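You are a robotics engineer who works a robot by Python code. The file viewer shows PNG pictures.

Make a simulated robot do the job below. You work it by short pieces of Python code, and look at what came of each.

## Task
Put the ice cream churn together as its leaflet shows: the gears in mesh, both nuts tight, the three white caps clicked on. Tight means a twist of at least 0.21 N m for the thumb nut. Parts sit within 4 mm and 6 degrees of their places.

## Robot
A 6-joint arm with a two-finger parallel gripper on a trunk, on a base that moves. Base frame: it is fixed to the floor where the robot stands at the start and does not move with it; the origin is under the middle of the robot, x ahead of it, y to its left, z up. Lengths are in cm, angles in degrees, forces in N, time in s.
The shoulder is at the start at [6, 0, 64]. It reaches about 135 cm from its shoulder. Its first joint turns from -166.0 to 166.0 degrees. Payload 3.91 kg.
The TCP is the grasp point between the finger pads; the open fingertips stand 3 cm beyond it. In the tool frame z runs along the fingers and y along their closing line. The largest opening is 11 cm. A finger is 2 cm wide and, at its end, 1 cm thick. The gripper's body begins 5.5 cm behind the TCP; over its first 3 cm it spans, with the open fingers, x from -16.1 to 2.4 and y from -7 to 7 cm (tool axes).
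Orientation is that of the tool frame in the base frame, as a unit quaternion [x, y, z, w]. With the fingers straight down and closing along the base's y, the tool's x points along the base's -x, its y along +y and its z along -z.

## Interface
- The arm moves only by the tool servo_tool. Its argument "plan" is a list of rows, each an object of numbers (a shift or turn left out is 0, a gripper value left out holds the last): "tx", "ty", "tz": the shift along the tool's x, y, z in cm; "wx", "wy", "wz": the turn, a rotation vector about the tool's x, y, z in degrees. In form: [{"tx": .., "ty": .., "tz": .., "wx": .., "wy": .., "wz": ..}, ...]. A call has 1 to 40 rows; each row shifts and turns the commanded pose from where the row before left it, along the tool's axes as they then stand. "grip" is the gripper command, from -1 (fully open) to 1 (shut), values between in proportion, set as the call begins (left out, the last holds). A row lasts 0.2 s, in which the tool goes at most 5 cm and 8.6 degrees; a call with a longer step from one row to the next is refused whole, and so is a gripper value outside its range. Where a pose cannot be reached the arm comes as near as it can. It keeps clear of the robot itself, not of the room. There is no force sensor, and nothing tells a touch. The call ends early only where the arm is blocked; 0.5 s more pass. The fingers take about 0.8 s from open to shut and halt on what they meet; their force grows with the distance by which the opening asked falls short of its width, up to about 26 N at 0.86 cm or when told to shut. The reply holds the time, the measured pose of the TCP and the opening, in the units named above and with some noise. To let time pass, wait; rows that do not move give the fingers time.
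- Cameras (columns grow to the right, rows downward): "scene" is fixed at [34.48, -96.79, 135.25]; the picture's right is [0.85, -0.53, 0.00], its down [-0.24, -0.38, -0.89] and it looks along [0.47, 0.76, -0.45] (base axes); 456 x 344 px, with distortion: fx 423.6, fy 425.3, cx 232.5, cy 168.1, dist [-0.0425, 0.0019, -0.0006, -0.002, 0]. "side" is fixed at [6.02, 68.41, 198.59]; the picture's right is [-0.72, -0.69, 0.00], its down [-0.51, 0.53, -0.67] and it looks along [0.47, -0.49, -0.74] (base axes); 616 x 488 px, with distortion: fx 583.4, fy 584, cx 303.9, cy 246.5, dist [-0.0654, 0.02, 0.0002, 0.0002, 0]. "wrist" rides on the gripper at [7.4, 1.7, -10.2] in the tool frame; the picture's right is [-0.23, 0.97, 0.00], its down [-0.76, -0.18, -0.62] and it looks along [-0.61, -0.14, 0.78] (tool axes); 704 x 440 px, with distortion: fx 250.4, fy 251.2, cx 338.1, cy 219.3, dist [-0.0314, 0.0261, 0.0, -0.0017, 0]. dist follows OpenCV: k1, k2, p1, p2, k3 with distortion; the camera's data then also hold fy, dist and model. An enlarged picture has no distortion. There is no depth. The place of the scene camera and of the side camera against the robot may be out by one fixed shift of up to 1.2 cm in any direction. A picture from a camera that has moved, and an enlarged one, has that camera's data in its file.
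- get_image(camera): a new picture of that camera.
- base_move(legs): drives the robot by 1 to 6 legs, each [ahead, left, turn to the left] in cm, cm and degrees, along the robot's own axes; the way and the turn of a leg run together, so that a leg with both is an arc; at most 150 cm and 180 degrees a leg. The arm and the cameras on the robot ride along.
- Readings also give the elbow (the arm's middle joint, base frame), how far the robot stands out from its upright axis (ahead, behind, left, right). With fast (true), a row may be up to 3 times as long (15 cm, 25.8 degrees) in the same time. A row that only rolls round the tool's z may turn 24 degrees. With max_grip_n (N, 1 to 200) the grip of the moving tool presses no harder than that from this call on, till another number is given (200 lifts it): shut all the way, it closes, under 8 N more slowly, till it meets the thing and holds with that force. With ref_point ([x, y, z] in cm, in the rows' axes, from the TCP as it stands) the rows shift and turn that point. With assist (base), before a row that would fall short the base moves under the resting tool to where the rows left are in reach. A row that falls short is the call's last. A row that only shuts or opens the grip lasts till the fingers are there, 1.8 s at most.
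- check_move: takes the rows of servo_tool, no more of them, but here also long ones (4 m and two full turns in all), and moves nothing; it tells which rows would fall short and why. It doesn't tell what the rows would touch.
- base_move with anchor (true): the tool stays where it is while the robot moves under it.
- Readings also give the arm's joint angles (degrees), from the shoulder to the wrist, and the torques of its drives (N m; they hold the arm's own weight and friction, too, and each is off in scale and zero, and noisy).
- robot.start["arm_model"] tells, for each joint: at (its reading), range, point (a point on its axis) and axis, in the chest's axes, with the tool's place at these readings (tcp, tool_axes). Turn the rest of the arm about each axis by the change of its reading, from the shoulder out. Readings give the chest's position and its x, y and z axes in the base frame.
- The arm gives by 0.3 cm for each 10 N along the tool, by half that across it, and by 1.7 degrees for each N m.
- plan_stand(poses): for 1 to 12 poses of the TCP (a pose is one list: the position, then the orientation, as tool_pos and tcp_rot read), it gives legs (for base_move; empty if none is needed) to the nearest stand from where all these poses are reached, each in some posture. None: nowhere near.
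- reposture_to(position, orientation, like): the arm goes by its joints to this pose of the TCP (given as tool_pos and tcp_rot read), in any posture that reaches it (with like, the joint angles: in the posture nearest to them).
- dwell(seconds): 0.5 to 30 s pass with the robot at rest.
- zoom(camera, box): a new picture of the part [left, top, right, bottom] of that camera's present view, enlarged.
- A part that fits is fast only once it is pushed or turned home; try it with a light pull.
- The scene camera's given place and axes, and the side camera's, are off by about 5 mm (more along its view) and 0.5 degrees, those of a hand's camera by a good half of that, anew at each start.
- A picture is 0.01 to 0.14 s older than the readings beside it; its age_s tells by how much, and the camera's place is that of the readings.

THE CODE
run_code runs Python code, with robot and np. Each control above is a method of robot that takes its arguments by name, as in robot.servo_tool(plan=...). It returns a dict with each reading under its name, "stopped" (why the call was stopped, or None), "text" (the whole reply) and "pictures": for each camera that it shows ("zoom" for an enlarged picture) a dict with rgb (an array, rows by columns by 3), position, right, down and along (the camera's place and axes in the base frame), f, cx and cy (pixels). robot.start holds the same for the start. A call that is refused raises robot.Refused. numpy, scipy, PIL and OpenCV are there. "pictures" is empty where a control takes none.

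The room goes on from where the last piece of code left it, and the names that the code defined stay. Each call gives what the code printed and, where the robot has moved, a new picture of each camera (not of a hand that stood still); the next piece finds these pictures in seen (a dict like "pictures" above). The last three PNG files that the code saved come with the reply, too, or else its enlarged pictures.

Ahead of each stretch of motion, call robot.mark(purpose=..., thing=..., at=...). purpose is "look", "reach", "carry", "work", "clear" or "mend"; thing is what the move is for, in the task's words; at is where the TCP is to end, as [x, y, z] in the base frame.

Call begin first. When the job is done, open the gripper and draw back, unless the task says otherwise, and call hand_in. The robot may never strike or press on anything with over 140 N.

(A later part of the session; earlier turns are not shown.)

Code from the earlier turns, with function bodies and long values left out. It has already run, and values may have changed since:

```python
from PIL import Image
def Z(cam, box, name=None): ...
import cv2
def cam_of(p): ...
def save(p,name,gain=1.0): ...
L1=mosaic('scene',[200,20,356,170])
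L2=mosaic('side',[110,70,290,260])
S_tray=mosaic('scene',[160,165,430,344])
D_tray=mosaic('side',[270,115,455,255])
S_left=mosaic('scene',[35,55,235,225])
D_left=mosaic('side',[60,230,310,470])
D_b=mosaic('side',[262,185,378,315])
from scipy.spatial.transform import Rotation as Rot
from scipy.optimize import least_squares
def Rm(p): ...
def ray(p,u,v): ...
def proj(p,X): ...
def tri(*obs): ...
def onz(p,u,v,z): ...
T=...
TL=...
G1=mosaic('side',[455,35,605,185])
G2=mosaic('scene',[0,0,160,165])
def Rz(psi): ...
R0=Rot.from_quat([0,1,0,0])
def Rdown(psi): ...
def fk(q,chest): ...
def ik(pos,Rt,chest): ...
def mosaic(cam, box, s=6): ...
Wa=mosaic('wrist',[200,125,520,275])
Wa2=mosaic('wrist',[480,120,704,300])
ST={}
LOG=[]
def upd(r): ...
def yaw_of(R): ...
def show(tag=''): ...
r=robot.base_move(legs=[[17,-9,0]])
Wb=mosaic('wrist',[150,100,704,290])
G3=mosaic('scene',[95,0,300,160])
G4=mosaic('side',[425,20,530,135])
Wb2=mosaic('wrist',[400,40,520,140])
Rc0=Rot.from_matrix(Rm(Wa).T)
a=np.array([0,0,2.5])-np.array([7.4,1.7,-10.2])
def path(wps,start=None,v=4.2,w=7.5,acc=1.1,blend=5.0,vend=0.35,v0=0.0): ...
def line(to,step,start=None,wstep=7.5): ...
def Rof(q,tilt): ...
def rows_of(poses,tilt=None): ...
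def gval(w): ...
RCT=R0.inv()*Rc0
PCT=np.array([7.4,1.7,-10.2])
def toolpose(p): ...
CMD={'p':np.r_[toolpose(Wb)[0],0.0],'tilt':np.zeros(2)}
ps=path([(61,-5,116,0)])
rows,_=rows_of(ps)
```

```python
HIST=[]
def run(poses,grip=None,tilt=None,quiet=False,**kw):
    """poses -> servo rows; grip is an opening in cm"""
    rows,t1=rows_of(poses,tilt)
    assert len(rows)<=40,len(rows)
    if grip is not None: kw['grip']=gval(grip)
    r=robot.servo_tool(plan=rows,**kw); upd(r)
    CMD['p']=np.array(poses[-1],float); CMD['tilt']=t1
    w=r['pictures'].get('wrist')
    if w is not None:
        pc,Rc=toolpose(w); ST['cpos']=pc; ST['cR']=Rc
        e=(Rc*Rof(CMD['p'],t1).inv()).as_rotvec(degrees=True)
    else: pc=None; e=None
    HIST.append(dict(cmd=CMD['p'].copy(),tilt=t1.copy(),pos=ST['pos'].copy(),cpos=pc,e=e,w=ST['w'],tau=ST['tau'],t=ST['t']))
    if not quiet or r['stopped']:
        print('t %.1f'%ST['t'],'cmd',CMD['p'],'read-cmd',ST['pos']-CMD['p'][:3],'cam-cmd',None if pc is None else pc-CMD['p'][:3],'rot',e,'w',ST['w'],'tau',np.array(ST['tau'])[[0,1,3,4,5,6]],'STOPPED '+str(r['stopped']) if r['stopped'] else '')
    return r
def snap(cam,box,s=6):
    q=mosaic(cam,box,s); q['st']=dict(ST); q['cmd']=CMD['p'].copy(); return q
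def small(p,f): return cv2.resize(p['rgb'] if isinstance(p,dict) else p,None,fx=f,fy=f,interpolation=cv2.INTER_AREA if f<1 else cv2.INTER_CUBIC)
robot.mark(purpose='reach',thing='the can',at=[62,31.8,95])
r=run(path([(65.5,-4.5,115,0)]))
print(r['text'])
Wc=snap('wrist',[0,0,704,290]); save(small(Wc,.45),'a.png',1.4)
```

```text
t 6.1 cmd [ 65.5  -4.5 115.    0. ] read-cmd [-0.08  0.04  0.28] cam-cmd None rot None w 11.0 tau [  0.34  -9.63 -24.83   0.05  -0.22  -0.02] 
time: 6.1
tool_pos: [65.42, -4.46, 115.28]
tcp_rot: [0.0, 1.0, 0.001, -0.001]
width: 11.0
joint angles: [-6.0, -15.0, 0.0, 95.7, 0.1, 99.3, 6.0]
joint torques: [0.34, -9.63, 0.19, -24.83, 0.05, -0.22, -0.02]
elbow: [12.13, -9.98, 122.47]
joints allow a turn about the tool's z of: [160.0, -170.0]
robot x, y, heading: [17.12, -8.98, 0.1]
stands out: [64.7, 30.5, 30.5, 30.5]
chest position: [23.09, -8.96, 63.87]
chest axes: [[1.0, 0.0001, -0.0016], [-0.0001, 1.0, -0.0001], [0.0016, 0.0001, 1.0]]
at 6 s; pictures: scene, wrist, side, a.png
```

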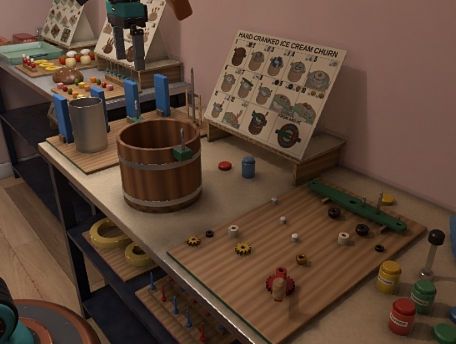

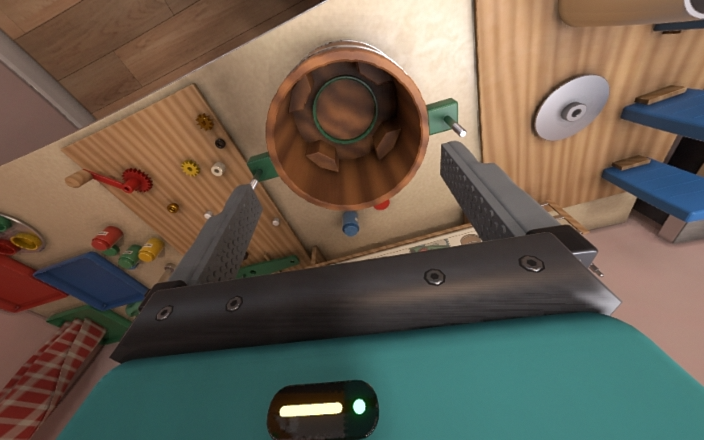

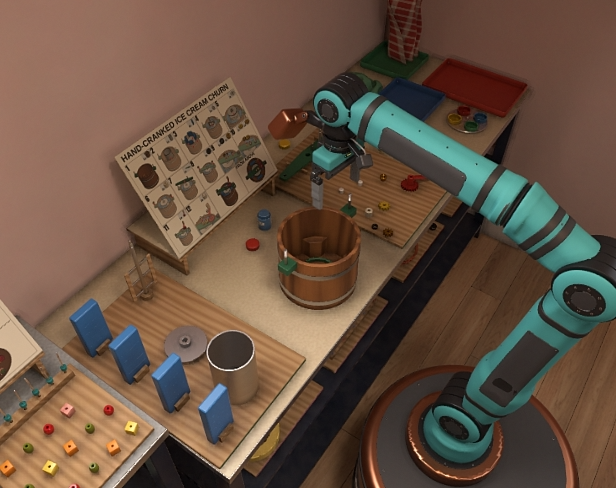

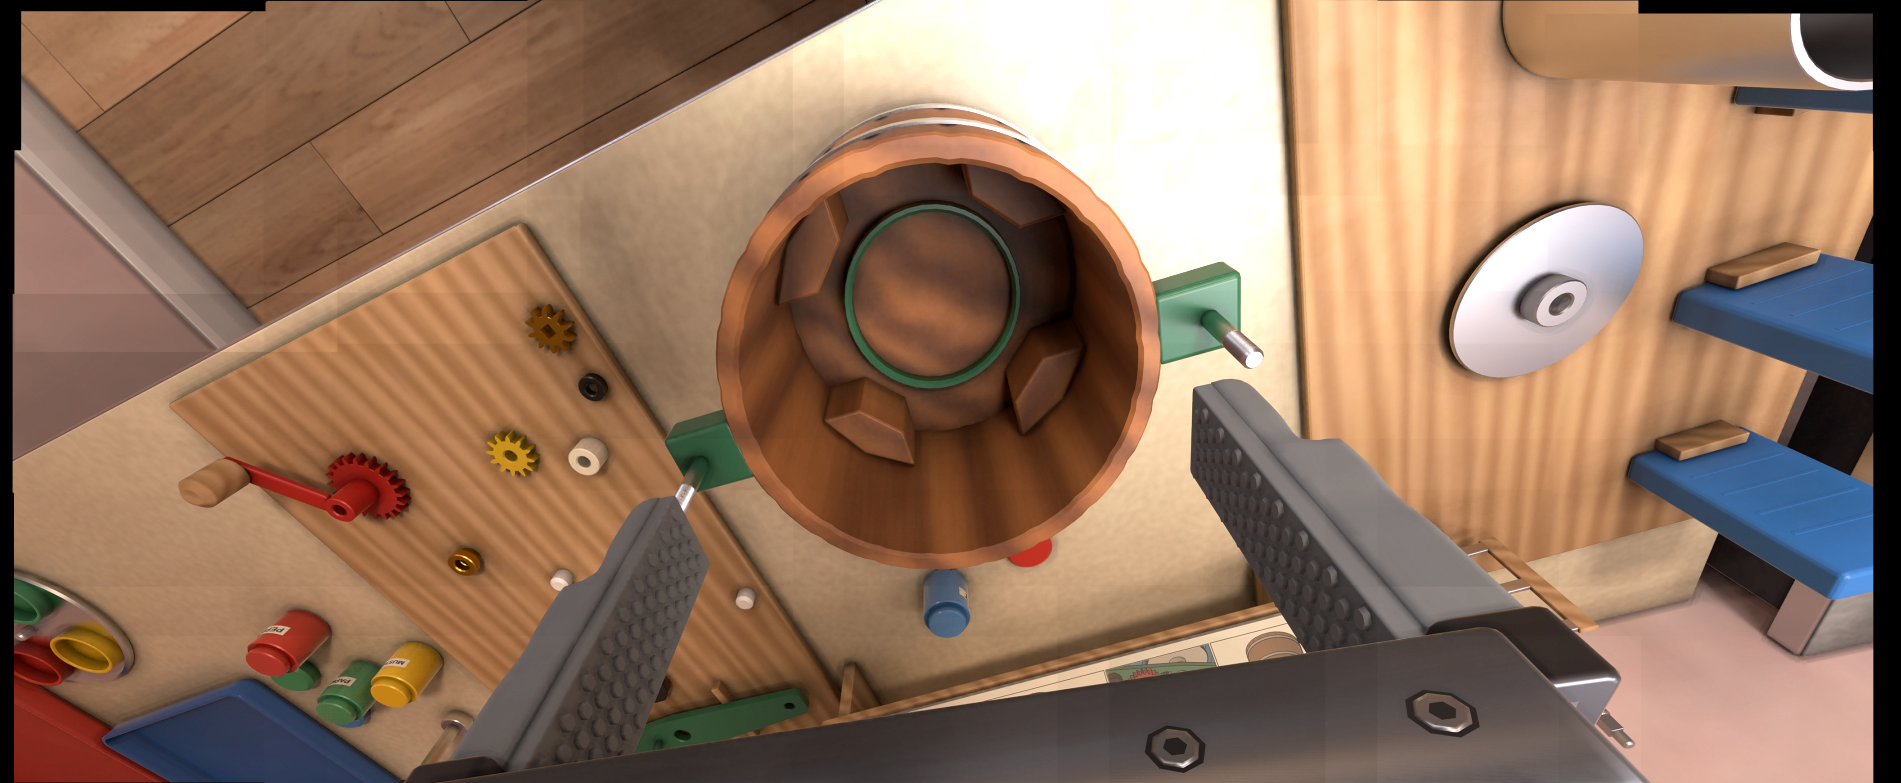

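```python
CAL={'scene':np.zeros(6),'side':np.zeros(6),'wrist':np.zeros(6)}
def cor(p,cal=None,dv=None):
    """picture with corrected pose"""
    cal=CAL if cal is None else cal
    c=cal[p['cam']]; R=Rm(p).T; pos=np.array(p['position'],float)
    pos=pos+R@c[:3]; R=R@Rot.from_rotvec(c[3:],degrees=True).as_matrix()
    dv=p.get('dv') if dv is None else dv
    if dv is not None:
        pos=pos+dv[:3]; R=Rot.from_rotvec(dv[3:],degrees=True).as_matrix()@R
    q=dict(p); q.update(position=pos,right=R[:,0],down=R[:,1],along=R[:,2]); return q
OBS=[]  # (picture, name, u, v, sigma px)
def add(p,d,sc=1.0,sig=1.5):
    for k,(u,v) in d.items():
        OBS[:]=[o for o in OBS if not(o[0] is p and o[1]==k)]
        OBS.append((p,k,(u+.5)/sc-.5,(v+.5)/sc-.5,sig))
add(S_tray,{k:a for k,(a,b) in T.items() if k not in('knob','trayc')}); add(D_tray,{k:b for k,(a,b) in T.items() if k not in('knob','trayc')})
for k,(a,b) in TL.items():
    if k!='bc': add(S_left,{k:a},sig=2); add(b[0],{k:b[1:]},sig=2)
add(D_left,{'lid':(745,662)})
add(Wa,dict(gsq=(1305,408),wA=(1321,490),spA=(1264,608),grd=(1118,594),bush=(927,765),crank=(819,694)))
add(Wb,dict(gsq=(1136,17),wA=(1139,95),grd=(978,190),crank=(758,262),bush=(828,341),cap3=(937,367),cap2=(1043,372),spB=(854,486),nutA=(977,516),nutB=(862,540),wB=(779,533),studR=(1762,229)),.6,2)
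add(Wc,dict(gsq=(549,331),wA=(592,388),spA=(583,461),grd=(511,456),crank=(339,509),bush=(463,564),cap1=(744,602),studL=(1254,359),bh1=(791,706),bh0=(682,735),lid=(1562,303),dash=(1630,742)),.45,2.5)
PT={}
def BA(sv=(0.04,0.06),verbose=True,extra=None):
    names=sorted({o[1] for o in OBS if sum(1 for q in OBS if q[1]==o[1])>=2}); obs=[o for o in OBS if o[1] in names]
    pics=[]
    for o in obs:
        if not any(o[0] is p for p in pics): pics.append(o[0])
    vk=sorted({p['st']['t'] for p in pics if p['cam']=='wrist'})
    X0=np.array([tri(*[(cor(o[0]),o[2],o[3]) for o in obs if o[1]==n])[0] for n in names])
    grp=[(p,Rm(p).T,np.array([names.index(o[1]) for o in obs if o[0] is p]),np.array([o[2:4] for o in obs if o[0] is p]),np.array([o[4] for o in obs if o[0] is p])) for p in pics]
    def unpack(x):
        cal={'scene':x[:6],'side':x[6:12],'wrist':x[12:18]}; dv=x[18:18+6*len(vk)].reshape(-1,6); X=x[18+6*len(vk):].reshape(-1,3); return cal,dv,X
    def f(x,raw=False):
        cal,dv,X=unpack(x); res=[]
        for p,R,idx,uv,sg in grp:
            c=cal[p['cam']]; pos=p['position']+R@c[:3]; Rr=R@Rot.from_rotvec(c[3:],degrees=True).as_matrix()
            if p['cam']=='wrist':
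                d=dv[vk.index(p['st']['t'])]; pos=pos+d[:3]; Rr=Rot.from_rotvec(d[3:],degrees=True).as_matrix()@Rr
            cc=(X[idx]-pos)@Rr; e=np.stack([p['f']*cc[:,0]/cc[:,2]+p['cx'],p['f']*cc[:,1]/cc[:,2]+p['cy']],1)-uv
            res.append(e if raw else (e/sg[:,None]).ravel())
        if raw: return res
        res+=[cal['scene']/np.r_[1,1,1.2,.5,.5,.5],cal['side']/np.r_[1,1,1.2,.5,.5,.5],cal['wrist']/np.r_[.25,.25,.3,.3,.3,.3],(dv/np.r_[[sv[0]]*3,[sv[1]]*3]).ravel()]
        if extra: res.append(extra(cal,dict(zip(names,X))))
        return np.concatenate(res)
    s=least_squares(f,np.r_[CAL['scene'],CAL['side'],CAL['wrist'],np.zeros(6*len(vk)),X0.ravel()],loss='soft_l1',f_scale=2)
    cal,dv,X=unpack(s.x); CAL.update({k:v.copy() for k,v in cal.items()}); PT.update(dict(zip(names,X)))
    for p in pics:
        if p['cam']=='wrist': p['dv']=dv[vk.index(p['st']['t'])].copy()
    sd=np.sqrt(np.diag(np.linalg.pinv(s.jac.T@s.jac)))
    if verbose:
        for i,k in enumerate(cal): print(k,cal[k],'+-',sd[6*i:6*i+6])
        for t,d in zip(vk,dv): print('view',t,np.round(d,3))
        for (p,R,idx,uv,sg),e in zip(grp,f(s.x,True)):
            n=np.linalg.norm(e,axis=1); print(p['cam'],len(idx),'rms %.2f'%np.sqrt((n**2).mean()),[(names[i],round(float(a),1)) for i,a,g in zip(idx,n,sg) if a>2*g])
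    return s
s=BA()
for k in PT: print(k,PT[k])
print(toolpose(Wc)[0]-CMD['p'][:3],(toolpose(Wc)[1]*R0.inv()).as_rotvec(degrees=True))
```

```text
scene [-0.06  0.05  0.88 -0.55 -0.05  0.02] +- [0.34 0.35 0.33 0.16 0.16 0.2 ]
side [-0.15  0.34  0.28 -0.17  0.14  0.22] +- [0.5  0.48 0.48 0.2  0.19 0.14]
wrist [-0.04  0.02 -0.05 -0.22 -0.09 -0.19] +- [0.24 0.24 0.28 0.21 0.14 0.11]
view 0.0 [ 0.01  0.01  0.01  0.02 -0.03  0.02]
view 1.9 [-0.01 -0.02 -0.01 -0.03  0.02 -0.02]
view 6.1 [-0.01  0.    0.01 -0.    0.01  0.  ]
scene 18 rms 0.66 []
side 18 rms 0.62 []
scene 9 rms 0.85 []
side 9 rms 0.85 []
side 1 rms 0.34 []
wrist 6 rms 1.04 []
wrist 12 rms 1.15 []
wrist 12 rms 1.53 []
bh0 [105.44 -37.93  81.07]
bh1 [103.7  -25.82  81.07]
bh2 [107.27 -50.    81.02]
bush [ 81.93 -46.65  80.6 ]
canc [62.1  31.71 94.25]
cap1 [ 91.03 -25.6   80.41]
cap2 [ 87.52 -33.55  80.39]
cap3 [ 85.68 -40.13  80.4 ]
crank [ 74.2  -49.87  83.09]
dash [ 97.84  30.35 100.15]
grd [ 74.16 -37.27  80.12]
gsq [ 66.66 -29.5   80.18]
lid [78.75 32.92 81.87]
nutA [ 99.09 -38.1   80.93]
nutB [ 99.59 -46.41  80.93]
p1 [56.59 41.4  94.13]
p2 [68.95 43.37 94.12]
p3 [81.28 45.38 94.03]
p4 [93.6  47.37 94.03]
pinL [106.52 -44.59  86.84]
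pinS [105.92 -40.61  83.85]
red [91.66 -0.89 79.29]
spA [ 75.4  -31.63  81.09]
spB [ 94.   -46.34  80.97]
studL [ 69.78   7.47 100.01]
studR [ 71.34 -16.71 100.01]
wA [ 70.86 -28.9   79.94]
wB [ 98.64 -52.32  79.82]
[ 0.03 -0.07  0.07] [0.01 0.04 0.03]
at 6 s; pictures: none, as the robot has not moved
```

```python
from scipy.ndimage import map_coordinates, gaussian_filter1d
def circle_pts(X,r,th,n=(0,0,1)):
    n=np.array(n,float); n/=np.linalg.norm(n); a=np.cross([0,1,0],n); a/=np.linalg.norm(a); b=np.cross(n,a)
    return np.asarray(X)+r*(np.outer(np.cos(th),a)+np.outer(np.sin(th),b))
def edges(p,uv,nrm,srch,pol=0):
    """offsets along the normals to the strongest colour edge"""
    im=p['rgb']; t=np.arange(-srch-2,srch+2.01,0.5); tg=np.stack([-nrm[:,1],nrm[:,0]],1)
    prof=0
    for o in (-1,0,1):
        xy=uv[:,None,:]+nrm[:,None,:]*t[None,:,None]+o*tg[:,None,:]
        x0,y0=np.floor(xy.reshape(-1,2).min(0)-2).astype(int); x1,y1=np.ceil(xy.reshape(-1,2).max(0)+3).astype(int); x0=max(x0,0); y0=max(y0,0)
        sub=im[y0:max(y1,y0+1),x0:max(x1,x0+1)].astype(np.float32)
        if sub.size==0: return np.zeros(len(uv)),np.zeros(len(uv))
        prof=prof+np.stack([map_coordinates(sub[...,c],[xy[...,1]-y0,xy[...,0]-x0],order=1,mode='nearest') for c in range(3)],-1)/3
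    g=gaussian_filter1d(prof,1.4,axis=1,order=1)*2
    m=np.linalg.norm(g,axis=-1)
    if pol: m=m*(np.sign(g.sum(-1))==pol)
    mw=m*np.exp(-0.5*(t/(srch*1.2))**2)[None]; mw[:,:3]=0; mw[:,-3:]=0
    i=np.clip(mw.argmax(1),1,len(t)-2); k=np.arange(len(uv)); a,b,c=m[k,i-1],m[k,i],m[k,i+1]
    off=t[i]+0.5*np.clip(0.5*(a-c)/np.where(np.abs(a-2*b+c)>1e-9,a-2*b+c,-1e-9),-1,1)
    H,W=im.shape[:2]; ok=(uv[:,0]>3)&(uv[:,0]<W-4)&(uv[:,1]>3)&(uv[:,1]<H-4)&(b>=a)&(b>=c)
    return off,b*ok
def curve_edges(p,P3,dP3,srch,pol=0,thr=2.0):
    """P3: model points, dP3: outward directions; returns edge points and normals in the picture"""
    uv=proj(p,P3[0]); tg=proj(p,P3[1])-uv; nr=np.stack([tg[:,1],-tg[:,0]],1); nr/=np.linalg.norm(nr,axis=1)[:,None]+1e-12
    sg=np.sign(((proj(p,P3[0]+0.01*dP3)-uv)*nr).sum(1)); sg[sg==0]=1; nr*=sg[:,None]
    off,m=edges(p,uv,nr,srch,pol); return uv+nr*off[:,None],nr,m>thr
def arcs_of(p,X,arc,N):
    v=np.array(p['position'])-X; a0=np.arctan2(v[1],v[0])
    if arc=='all': return np.linspace(0,2*np.pi,N,endpoint=False)
    if arc=='far': return a0+np.pi+np.radians(np.linspace(-85,85,N))
    if arc=='near': return a0+np.radians(np.linspace(-85,85,N))
    return np.concatenate([np.radians(np.linspace(a,b,max(4,int(N*(b-a)/360)))) for a,b in arc])
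def circ(p,X,r,arc='all',srch=(4,2.5,2),pol=0,N=72,free_r=True,n=(0,0,1)):
    """fit a level circle at height X[2] in one (corrected) picture"""
    x=np.array([X[0],X[1],r],float); z=X[2]
    for sr in srch:
        C=np.array([x[0],x[1],z]); th=arcs_of(p,C,arc,N)
        P=circle_pts(C,x[2],th,n); e,nr,ok=curve_edges(p,(P,circle_pts(C,x[2],th+1e-3,n)),P-C,sr,pol)
        if ok.sum()<6: return None
        def f(y):
            rr=y[2] if free_r else r
            return np.r_[((proj(p,circle_pts([y[0],y[1],z],rr,th[ok],n))-e[ok])*nr[ok]).sum(1),0 if free_r else y[2]-r]
        s=least_squares(f,x,loss='cauchy',f_scale=0.6); x=s.x
    C=np.array([x[0],x[1],z]); return dict(C=C,r=x[2],uv=proj(p,C),med=float(np.median(np.abs(s.fun))),inl=float((np.abs(s.fun)<1).sum()/len(th)),e=e[ok])
def crop(p,X,half,out=400,circles=(),segs=(),pts=(),gain=1.3,flip=None,dots=()):
    """half: cm around X; overlays"""
    X=np.asarray(X,float); uv=proj(p,X); d=(X-p['position'])@Rm(p)[2]; h=half*p['f']/d; k=out/(2*h)
    M=np.array([[k,0,out/2-k*uv[0]],[0,k,out/2-k*uv[1]]])
    src=p['rgb']
    if k<0.7:
        src=cv2.GaussianBlur(src,(0,0),0.4/k)
    im=cv2.warpAffine(src,M,(out,out),flags=cv2.INTER_CUBIC); im=np.clip(im*float(gain),0,255).astype(np.uint8)
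    T=lambda q:(np.atleast_2d(q)@M[:,:2].T+M[:,2])
    cols=[(0,255,0),(0,255,255),(255,0,255),(255,255,0),(255,60,60),(80,160,255)]
    for i,c in enumerate(circles):
        for q in T(proj(p,circle_pts(c[0],c[1],np.linspace(0,2*np.pi,48,endpoint=False),*(c[2:3])))): cv2.circle(im,tuple(int(v) for v in np.round(q*16)),14,cols[i%6],-1,cv2.LINE_AA,4)
    for i,sg in enumerate(segs):
        cv2.polylines(im,[np.round(T(proj(p,np.array(sg,float)))*16).astype(np.int32)],False,cols[i%6],1,cv2.LINE_AA,4)
    for q in pts: cv2.drawMarker(im,tuple(int(v) for v in np.round(T(proj(p,q))[0])),(0,255,0),cv2.MARKER_CROSS,9,1)
    for q in dots: cv2.circle(im,tuple(int(v) for v in np.round(T(q)[0]*16)),14,(255,0,0),-1,cv2.LINE_AA,4)
    crop.M=M
    return im
def sheet(ims,cols,name):
    h=max(i.shape[0] for i in ims); w=max(i.shape[1] for i in ims); rows=(len(ims)+cols-1)//cols
    S=np.zeros((rows*h,cols*w,3),np.uint8)
    for k,i in enumerate(ims): S[(k//cols)*h:(k//cols)*h+i.shape[0],(k%cols)*w:(k%cols)*w+i.shape[1]]=i
    Image.fromarray(S).save(name)
ims=[]
for k in ['spA','wA','bush','cap2','nutB']:
    for p in (S_tray,D_tray,Wb if k in('cap2','nutB') else Wa): ims.append(crop(cor(p),PT[k]-[0,0,.7],2.2,380,pts=[PT[k]]))
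sheet([ims[i*3+j] for j in range(3) for i in range(5)],5,'a.png')
ims=[]
for k,h in [('gsq',2.5),('grd',2.5),('crank',5),('pinS',2.5),('pinL',3.5)]:
    for p in (S_tray,D_tray,Wb if k in('grd','crank') else Wb2 if k=='gsq' else Wc): ims.append(crop(cor(p),PT[k]-[0,0,h*.4],h,380,pts=[PT[k]]))
sheet([ims[i*3+j] for j in range(3) for i in range(5)],5,'b.png')
```

```text
at 6 s; pictures: a.png, b.png
```

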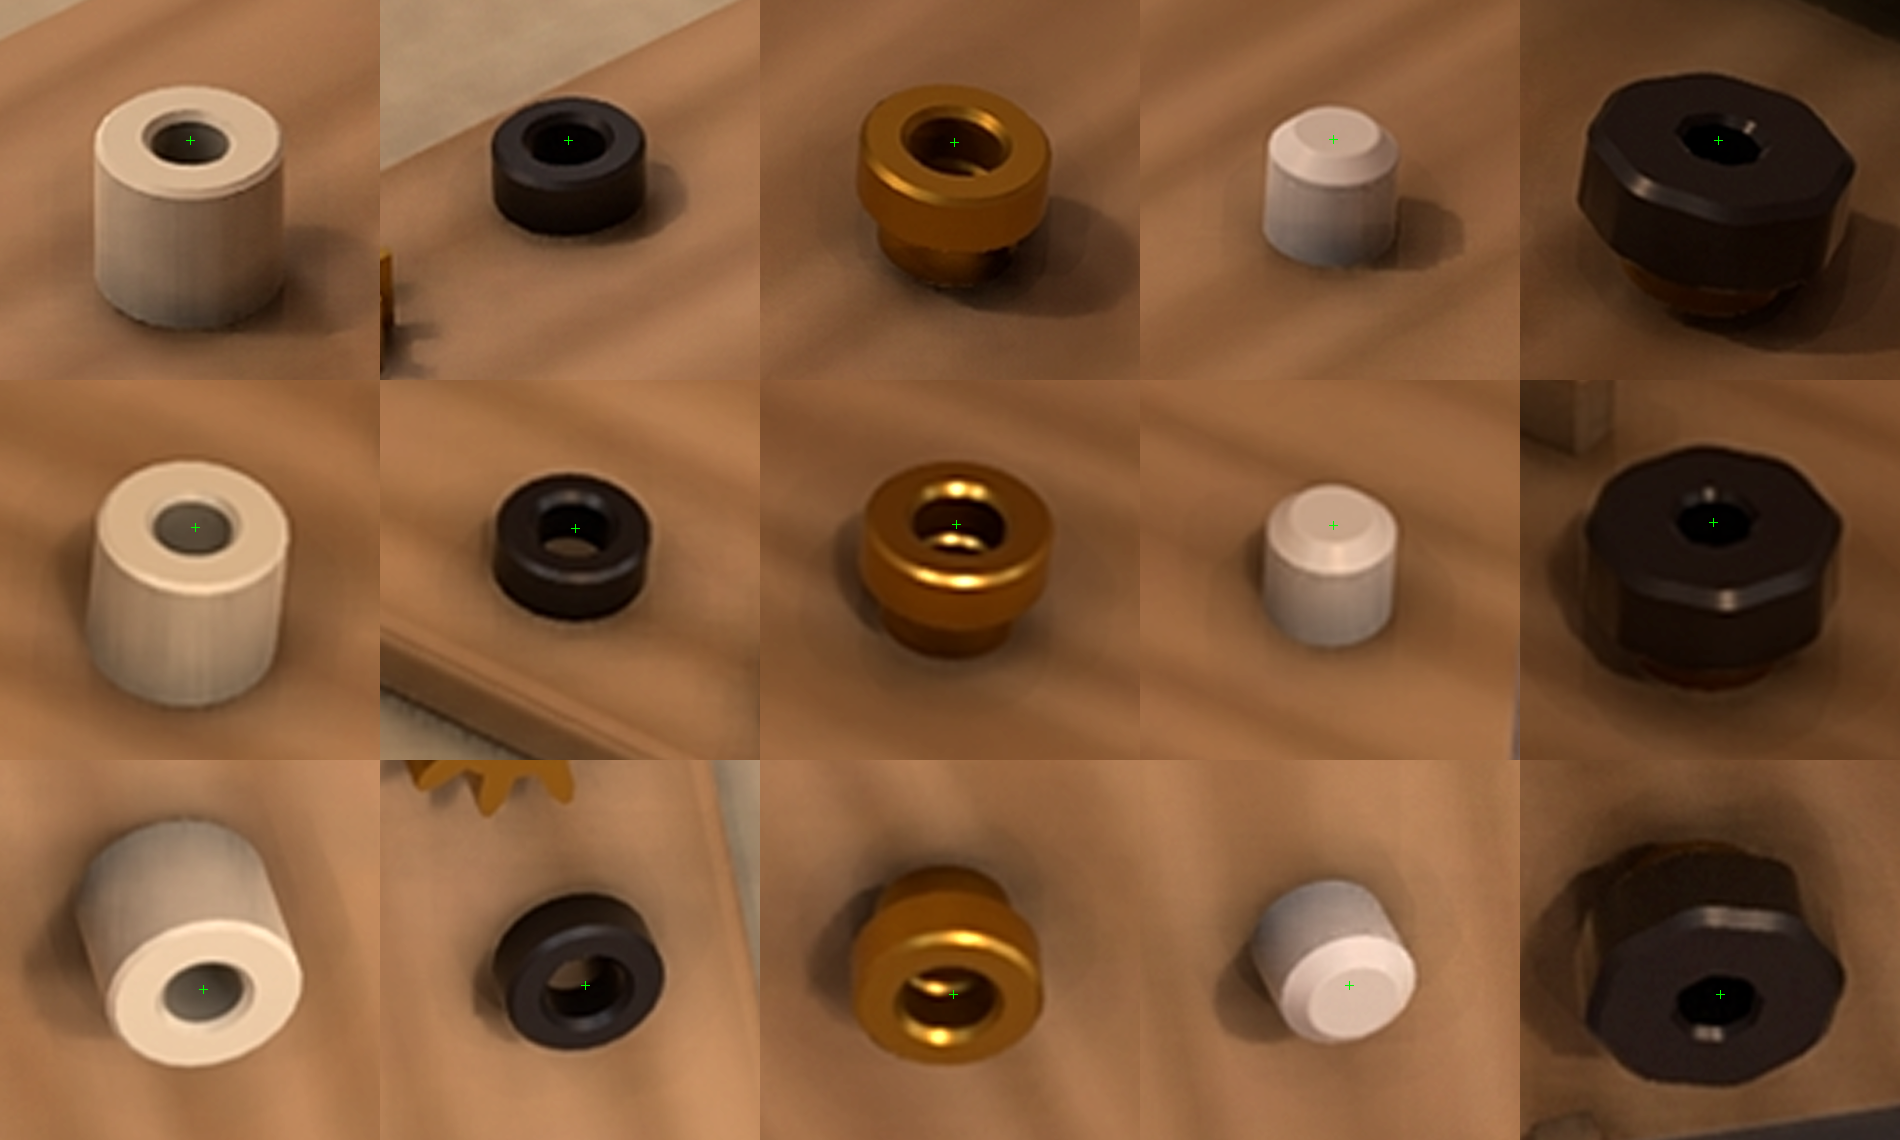

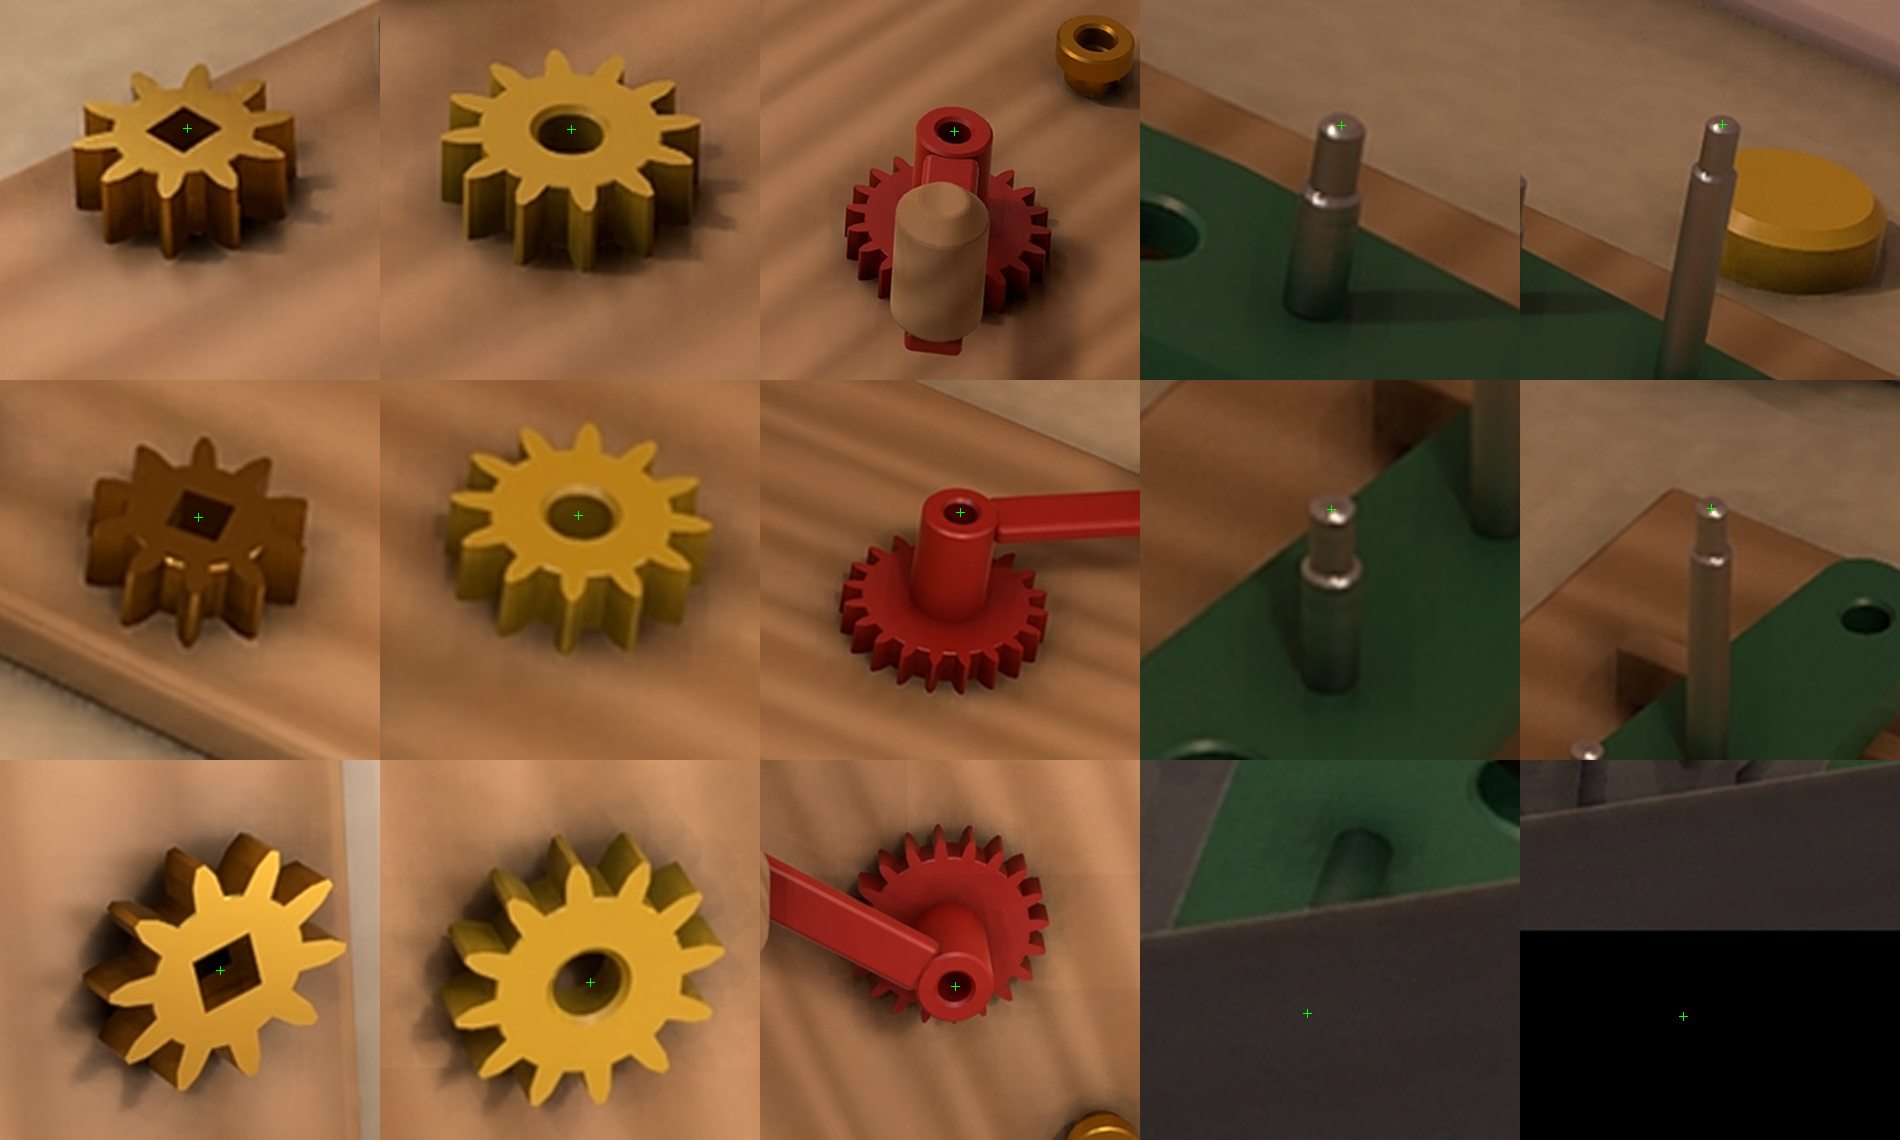

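```python
def cyl_model(p,C,r,h,parts,N=24,n=(0,0,1)):
    """silhouette samples of an upright cylinder with top centre C: points, next points, outward"""
    n=np.array(n,float)/np.linalg.norm(n)
    v=np.array(p['position'])-C; a0=np.arctan2(v[1],v[0]); D=np.hypot(v[0],v[1]); al=np.arccos(min(1,r/max(D,1e-6)))
    A=[];B=[];O=[]
    def arc(Cc,th):
        P=circle_pts(Cc,r,th,n); A.append(P); B.append(circle_pts(Cc,r,th+1e-3,n)); O.append(P-Cc)
    if 't' in parts: arc(C,a0+np.linspace(al+.1,2*np.pi-al-.1,N))
    if 'n' in parts: arc(C,a0+np.linspace(-al,al,N))
    if 'b' in parts: arc(C-n*h,a0+np.linspace(-al+.1,al-.1,N))
    if 's' in parts:
        for sg in(-1,1):
            q=circle_pts(C,r,np.array([a0+sg*al]),n)[0]; P=q-np.outer(np.linspace(.12,.88,N//2)*h,n)
            A.append(P); B.append(P-n*1e-3); O.append(np.tile(q-C,(len(P),1)))
    return np.vstack(A),np.vstack(B),np.vstack(O)
def fit(pics,model,x0,srch=(4,2.5,2),prior=None,thr=2.0,fs=0.6):
    """model(p,x)->(A,B,O); fits x to the edges in all pictures"""
    x=np.array(x0,float)
    for sr in srch:
        E=[]
        for p in pics:
            A,B,O=model(p,x); E.append(curve_edges(p,(A,B),O,sr,thr=thr))
        def f(y):
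            res=[((proj(p,model(p,y)[0])-e)*nr).sum(1)[ok] for p,(e,nr,ok) in zip(pics,E)]
            res.append((y-x0)*1e-2 if prior is None else prior(y)); return np.concatenate(res)
        s=least_squares(f,x,loss='cauchy',f_scale=fs,x_scale=0.1); x=s.x
    n=sum(len(e[2]) for e in E); k=sum(e[2].sum() for e in E)
    fit.E=E; fit.q=(round(float(np.median(np.abs(s.fun[:k]))),2),round(float((np.abs(s.fun[:k])<1).sum()/n),2)); fit.s=s
    return x
def over(p,X,half,A,out=400,gain=1.3,e=None):
    im=crop(p,X,half,out,gain=gain); M=crop.M
    if e is not None:
        for q in e@M[:,:2].T+M[:,2]: cv2.circle(im,tuple(int(v) for v in np.round(q*16)),18,(255,0,0),-1,cv2.LINE_AA,4)
    for q in proj(p,A)@M[:,:2].T+M[:,2]: cv2.circle(im,tuple(int(v) for v in np.round(q*16)),14,(0,255,0),-1,cv2.LINE_AA,4)
    return im
DIM={'spA':(1.1,2.0),'spB':(1.1,2.0),'wA':(.9,.75),'wB':(.9,.75),'cap1':(.75,1.1),'cap2':(.75,1.1),'cap3':(.75,1.1),'bush':(1.1,.7),'red':(1.8,1.0)}
ims=[]
for k in ['spA','spB','wA','wB','cap1','cap2','cap3','bush']:
    pics=[cor(o[0]) for o in OBS if o[1]==k]
    dz={'cap1':.2,'cap2':.2,'cap3':.2}.get(k,.05)
    m=lambda p,x:cyl_model(p,x[:3],x[3],x[4],'tsb' if k!='bush' else 'ts')
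    x=fit(pics,m,np.r_[PT[k]-[0,0,dz],DIM[k]]); print(k,x.round(3),'bottom %.2f'%(x[2]-x[4]),fit.q)
    ims+=[over(p,x[:3]-[0,0,.4],1.8,m(p,x)[0],230) for p in pics[:3]]
sheet([ims[i*3+j] for j in range(3) for i in range(8)],8,'a.png')
c=(PT['studL']+PT['studR'])/2
save(crop(cor(Wc),[c[0],c[1],90],13,1100,gain=1.5),'b.png')
```

```text
spA [ 75.42 -31.63  81.08   1.09   1.79] bottom 79.29 (0.38, 0.7)
spB [ 94.01 -46.36  80.97   1.1    1.8 ] bottom 79.17 (0.21, 0.74)
wA [ 70.88 -28.91  79.98   0.88   0.66] bottom 79.32 (0.38, 0.71)
wB [ 98.63 -52.32  79.81   0.87   0.7 ] bottom 79.11 (0.16, 0.74)
cap1 [ 91.04 -25.63  80.33   0.75   1.16] bottom 79.18 (0.43, 0.68)
cap2 [ 87.54 -33.56  80.3    0.74   1.15] bottom 79.15 (0.33, 0.65)
cap3 [ 85.7  -40.17  80.29   0.74   1.15] bottom 79.14 (0.31, 0.68)
bush [ 81.91 -46.69  80.62   1.09  -0.18] bottom 80.80 (0.43, 0.37)
at 6 s; pictures: a.png, b.png
```

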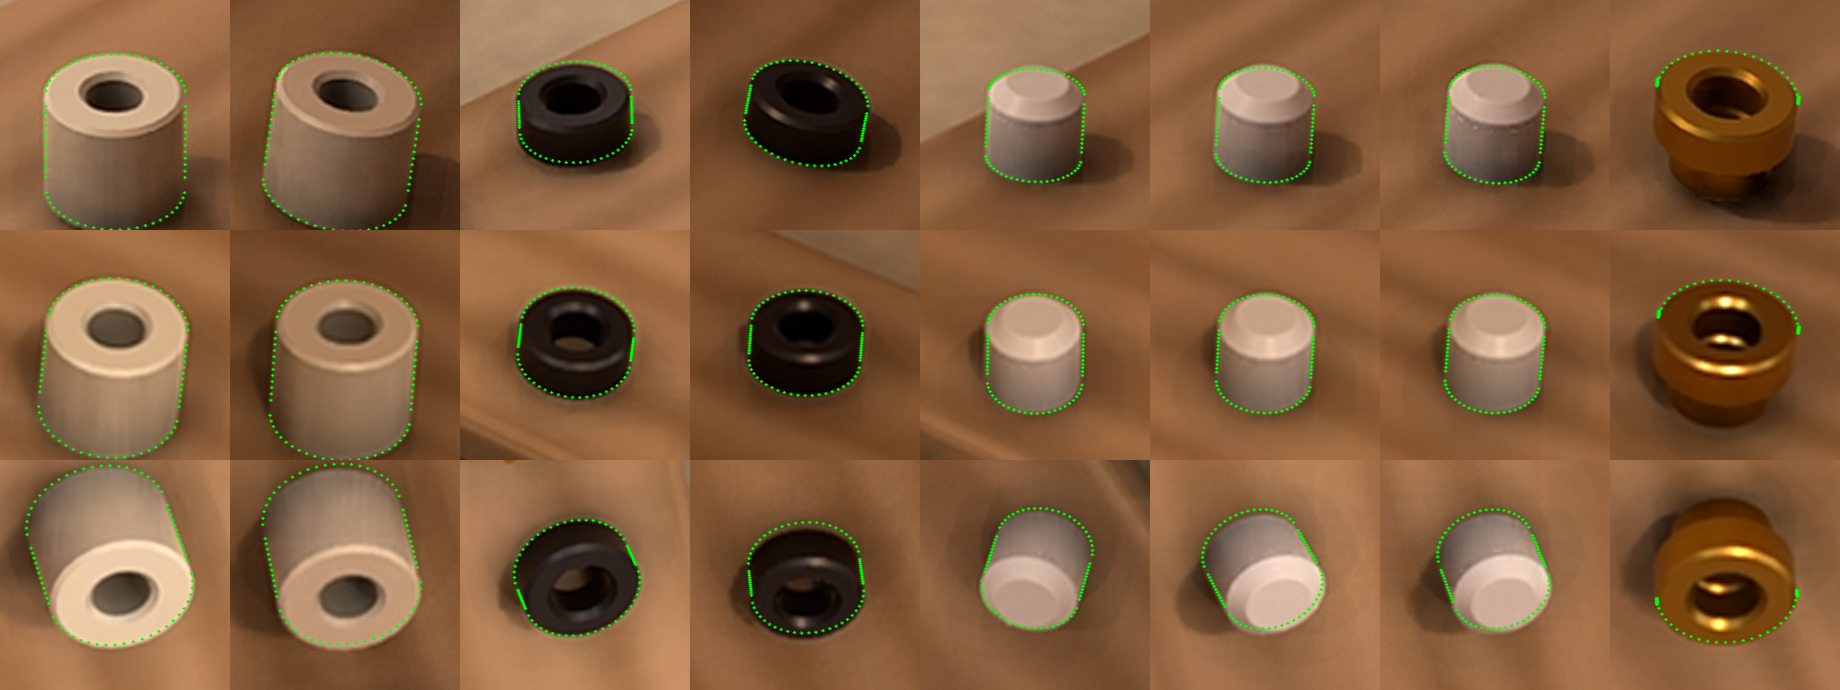

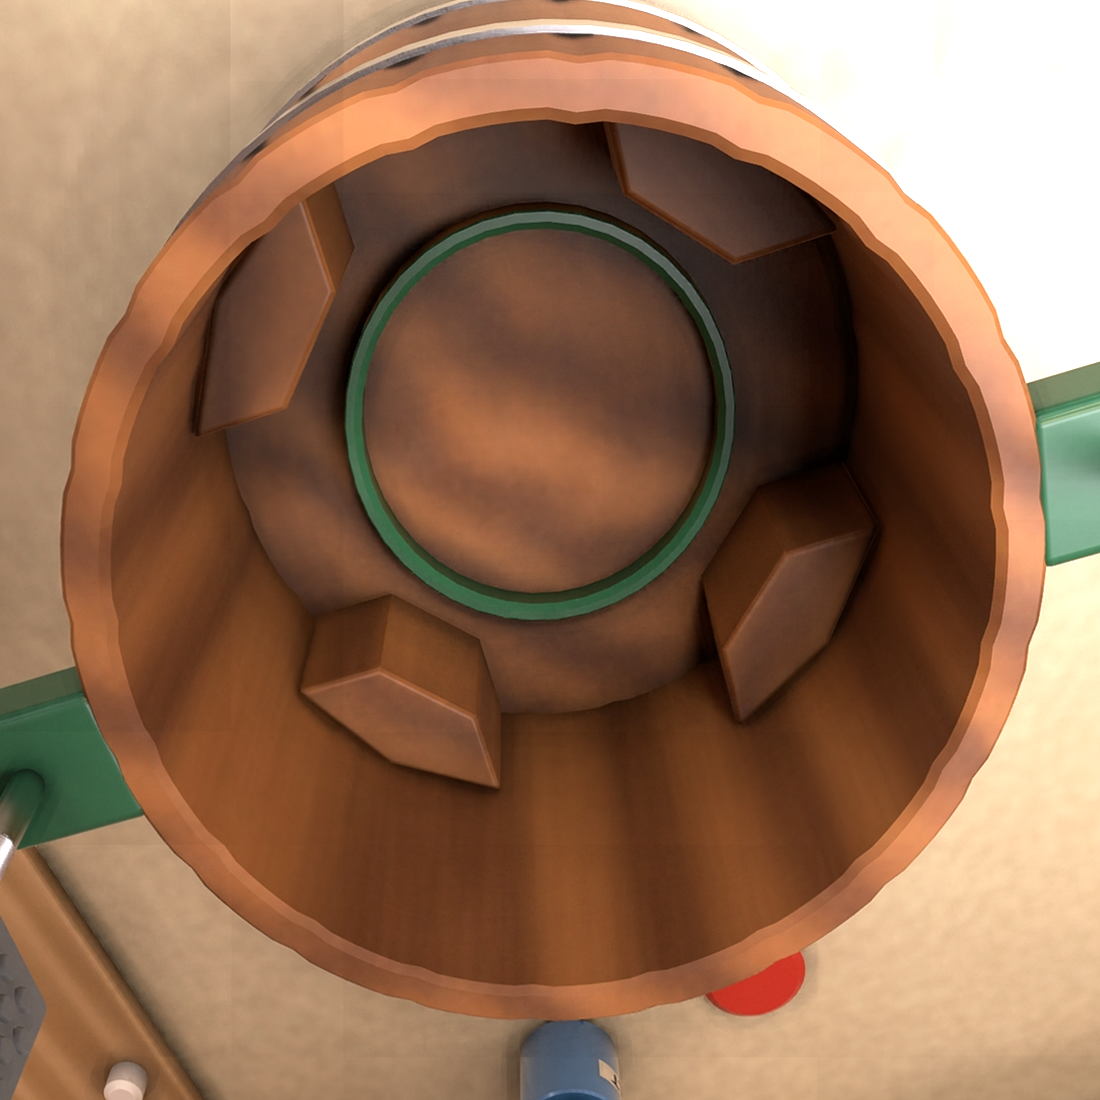

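```python
Mb=crop.M.copy()
def uncrop(M,u,v): return tuple(np.linalg.solve(M[:,:2],np.array([u,v])-M[:,2]))
DIM={'spA':(1.1,1.8),'spB':(1.1,1.8),'wA':(.88,.68),'wB':(.88,.68),'cap1':(.745,1.15),'cap2':(.745,1.15),'cap3':(.745,1.15)}
def refine_obs(k,dz=0.0,pics=None):
    r_,h_=DIM[k]
    for p in (pics or [o[0] for o in OBS if o[1]==k]):
        q=cor(p); C=PT[k]-[0,0,dz]
        x=fit([q],lambda p,x:cyl_model(p,np.r_[x,C[2]],r_,h_,'tsb'),C[:2])
        if fit.q[1]>.5: add(p,{k:proj(q,np.r_[x,C[2]])},sig=0.6)
        else: print('poor',k,p['cam'],fit.q)
for k in DIM: refine_obs(k,0.09 if 'cap' in k else 0)
def level(cal,P):
    g=[['spA','spB'],['wA','wB'],['cap1','cap2','cap3'],['nutA','nutB'],['bh0','bh1','bh2'],['studL','studR'],['p1','p2','p3','p4'],['gsq','grd']]
    sg=[.01,.01,.01,.03,.03,.02,.04,.03]
    r=[(P[b][2]-P[a[0]][2])/s for a,s in zip(g,sg) for b in a[1:] if b in P and a[0] in P]
    r.append(((P['spA'][2]-1.8)-(P['cap2'][2]-1.15))/.03)
    return np.array(r)
s=BA(extra=level)
for k in PT: print(k,PT[k],end='; ')
print()
for a,b in [((383,671),(357,346)),((477,715),(288,349)),((303,690),(391,316)),((500,787),(244,325))]:
    print('block',tri((cor(Wc),*uncrop(Mb,*a)),(cor(D_b),*b)))
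```

```text
scene [-0.11  0.12  0.91 -0.46  0.04 -0.12] +- [0.32 0.32 0.31 0.1  0.12 0.07]
side [-0.19  0.67  0.5   0.02  0.18  0.31] +- [0.42 0.31 0.42 0.08 0.14 0.1 ]
wrist [-0.05  0.04 -0.07 -0.31 -0.18 -0.21] +- [0.24 0.24 0.28 0.11 0.11 0.09]
view 0.0 [ 0.01  0.01  0.01  0.01 -0.03  0.03]
view 1.9 [-0.   -0.02 -0.02 -0.04  0.03 -0.01]
view 6.1 [-0.01  0.    0.01  0.01 -0.01 -0.03]
scene 18 rms 0.68 []
side 18 rms 0.55 []
scene 9 rms 0.80 []
side 9 rms 0.88 []
side 1 rms 0.43 []
wrist 6 rms 0.92 []
wrist 12 rms 1.11 []
wrist 12 rms 1.65 []
bh0 [105.43 -38.06  81.31]; bh1 [103.69 -25.96  81.31]; bh2 [107.21 -50.13  81.31]; bush [ 81.94 -46.76  80.77]; canc [62.18 31.58 94.29]; cap1 [ 91.08 -25.76  80.51]; cap2 [ 87.56 -33.7   80.51]; cap3 [ 85.71 -40.31  80.51]; crank [ 74.22 -49.98  83.24]; dash [ 97.83  30.17 100.27]; grd [ 74.19 -37.39  80.26]; gsq [ 66.71 -29.61  80.27]; lid [78.82 32.74 81.99]; nutA [ 99.06 -38.25  81.17]; nutB [ 99.56 -46.53  81.17]; p1 [56.69 41.26 94.16]; p2 [69.03 43.21 94.16]; p3 [81.31 45.2  94.15]; p4 [93.63 47.16 94.16]; pinL [106.46 -44.73  87.1 ]; pinS [105.88 -40.75  84.12]; red [91.71 -1.06 79.48]; spA [ 75.46 -31.75  81.2 ]; spB [ 94.   -46.49  81.21]; studL [ 69.82   7.39 100.07]; studR [ 71.35 -16.85 100.07]; wA [ 70.93 -29.03  80.07]; wB [ 98.6  -52.44  80.07]; 
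block (array([ 74.59, -10.31,  85.06]), [0.099, 0.099])
block (array([76.48, -7.98, 85.26]), [0.032, 0.032])
block (array([ 74.68, -12.7 ,  85.04]), [0.059, 0.059])
block (array([79.02, -7.88, 85.  ]), [0.02, 0.02])
at 6 s; pictures: none, as the robot has not moved
```

```python
def circ_model(C,r,th,n=(0,0,1)):
    P=circle_pts(C,r,th,n); return P,circle_pts(C,r,th+1e-3,n),P-C
TH=np.linspace(0,2*np.pi,90,endpoint=False)
c=(PT['studL']+PT['studR'])/2; BY=np.degrees(np.arctan2(*(PT['studL']-PT['studR'])[[1,0]]))-90
print('centre',c,'yaw',BY,'studs',np.linalg.norm(PT['studL']-PT['studR']),np.linalg.norm(PT['bh1']-PT['bh2']))
Rb=Rz(BY)
for uv in [(383,671),(477,715),(303,690),(500,787),(787,553),(723,649),(876,526),(741,720),(332,290),(286,409),(197,434),(625,194),(735,262),(835,231)]:
    print(Rb.inv().apply(onz(cor(Wc),*uncrop(Mb,*uv),85.05)-c)[:2],end=' ')
print()
print('block foot',tri((cor(Wc),*uncrop(Mb,391,595)),(cor(D_b),355,425)),tri((cor(Wc),*uncrop(Mb,479,638)),(cor(D_b),287,429)))
pics=[cor(p) for p in (Wc,D_b,S_left)]
xr=fit(pics,lambda p,x:circ_model(x[:3],x[3],TH),[c[0],c[1],95.0,10.2],srch=(14,8,4,3)); print('rim outer',xr,fit.q)
ims=[over(p,xr[:3]-[0,0,3],13,circ_model(xr[:3],xr[3],TH)[0],600) for p in pics]
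pics=[cor(p) for p in (D_left,S_left)]
xc=fit(pics,lambda p,x:cyl_model(p,x[:3],x[3],x[4],'tsbn',40),np.r_[PT['canc'],4.8,14.9],srch=(8,4,2)); print('can',xc,fit.q)
ims+=[over(p,xc[:3]-[0,0,7],10,cyl_model(p,xc[:3],xc[3],xc[4],'tsbn',40)[0],600) for p in pics]
ims.append(crop(cor(Wc),PT['lid'],7,600))
sheet(ims,3,'a.png')
```

```text
centre [ 70.58  -4.73 100.07] yaw 3.6082446990496493 studs 24.28562309838146 24.424107573991026
[ 3.75 -5.8 ] [ 5.8  -3.64] [ 3.64 -8.2 ] [ 8.22 -3.66] [3.69 5.78] [5.87 3.59] [3.65 8.17] [8.14 3.66] [-5.85 -3.73] [-3.62 -5.83] [-3.7  -8.25] [-5.79  3.58] [-3.65  5.78] [-3.62  8.18] 
block foot (array([ 74.47, -10.32,  79.85]), [0.014, 0.014]) (array([76.41, -7.95, 80.  ]), [0.018, 0.018])
rim outer [70.56 -4.79 95.06 10.16] (0.62, 0.55)
can [62.11 31.57 94.23  4.78 15.09] (0.37, 0.44)
at 6 s; pictures: a.png
```

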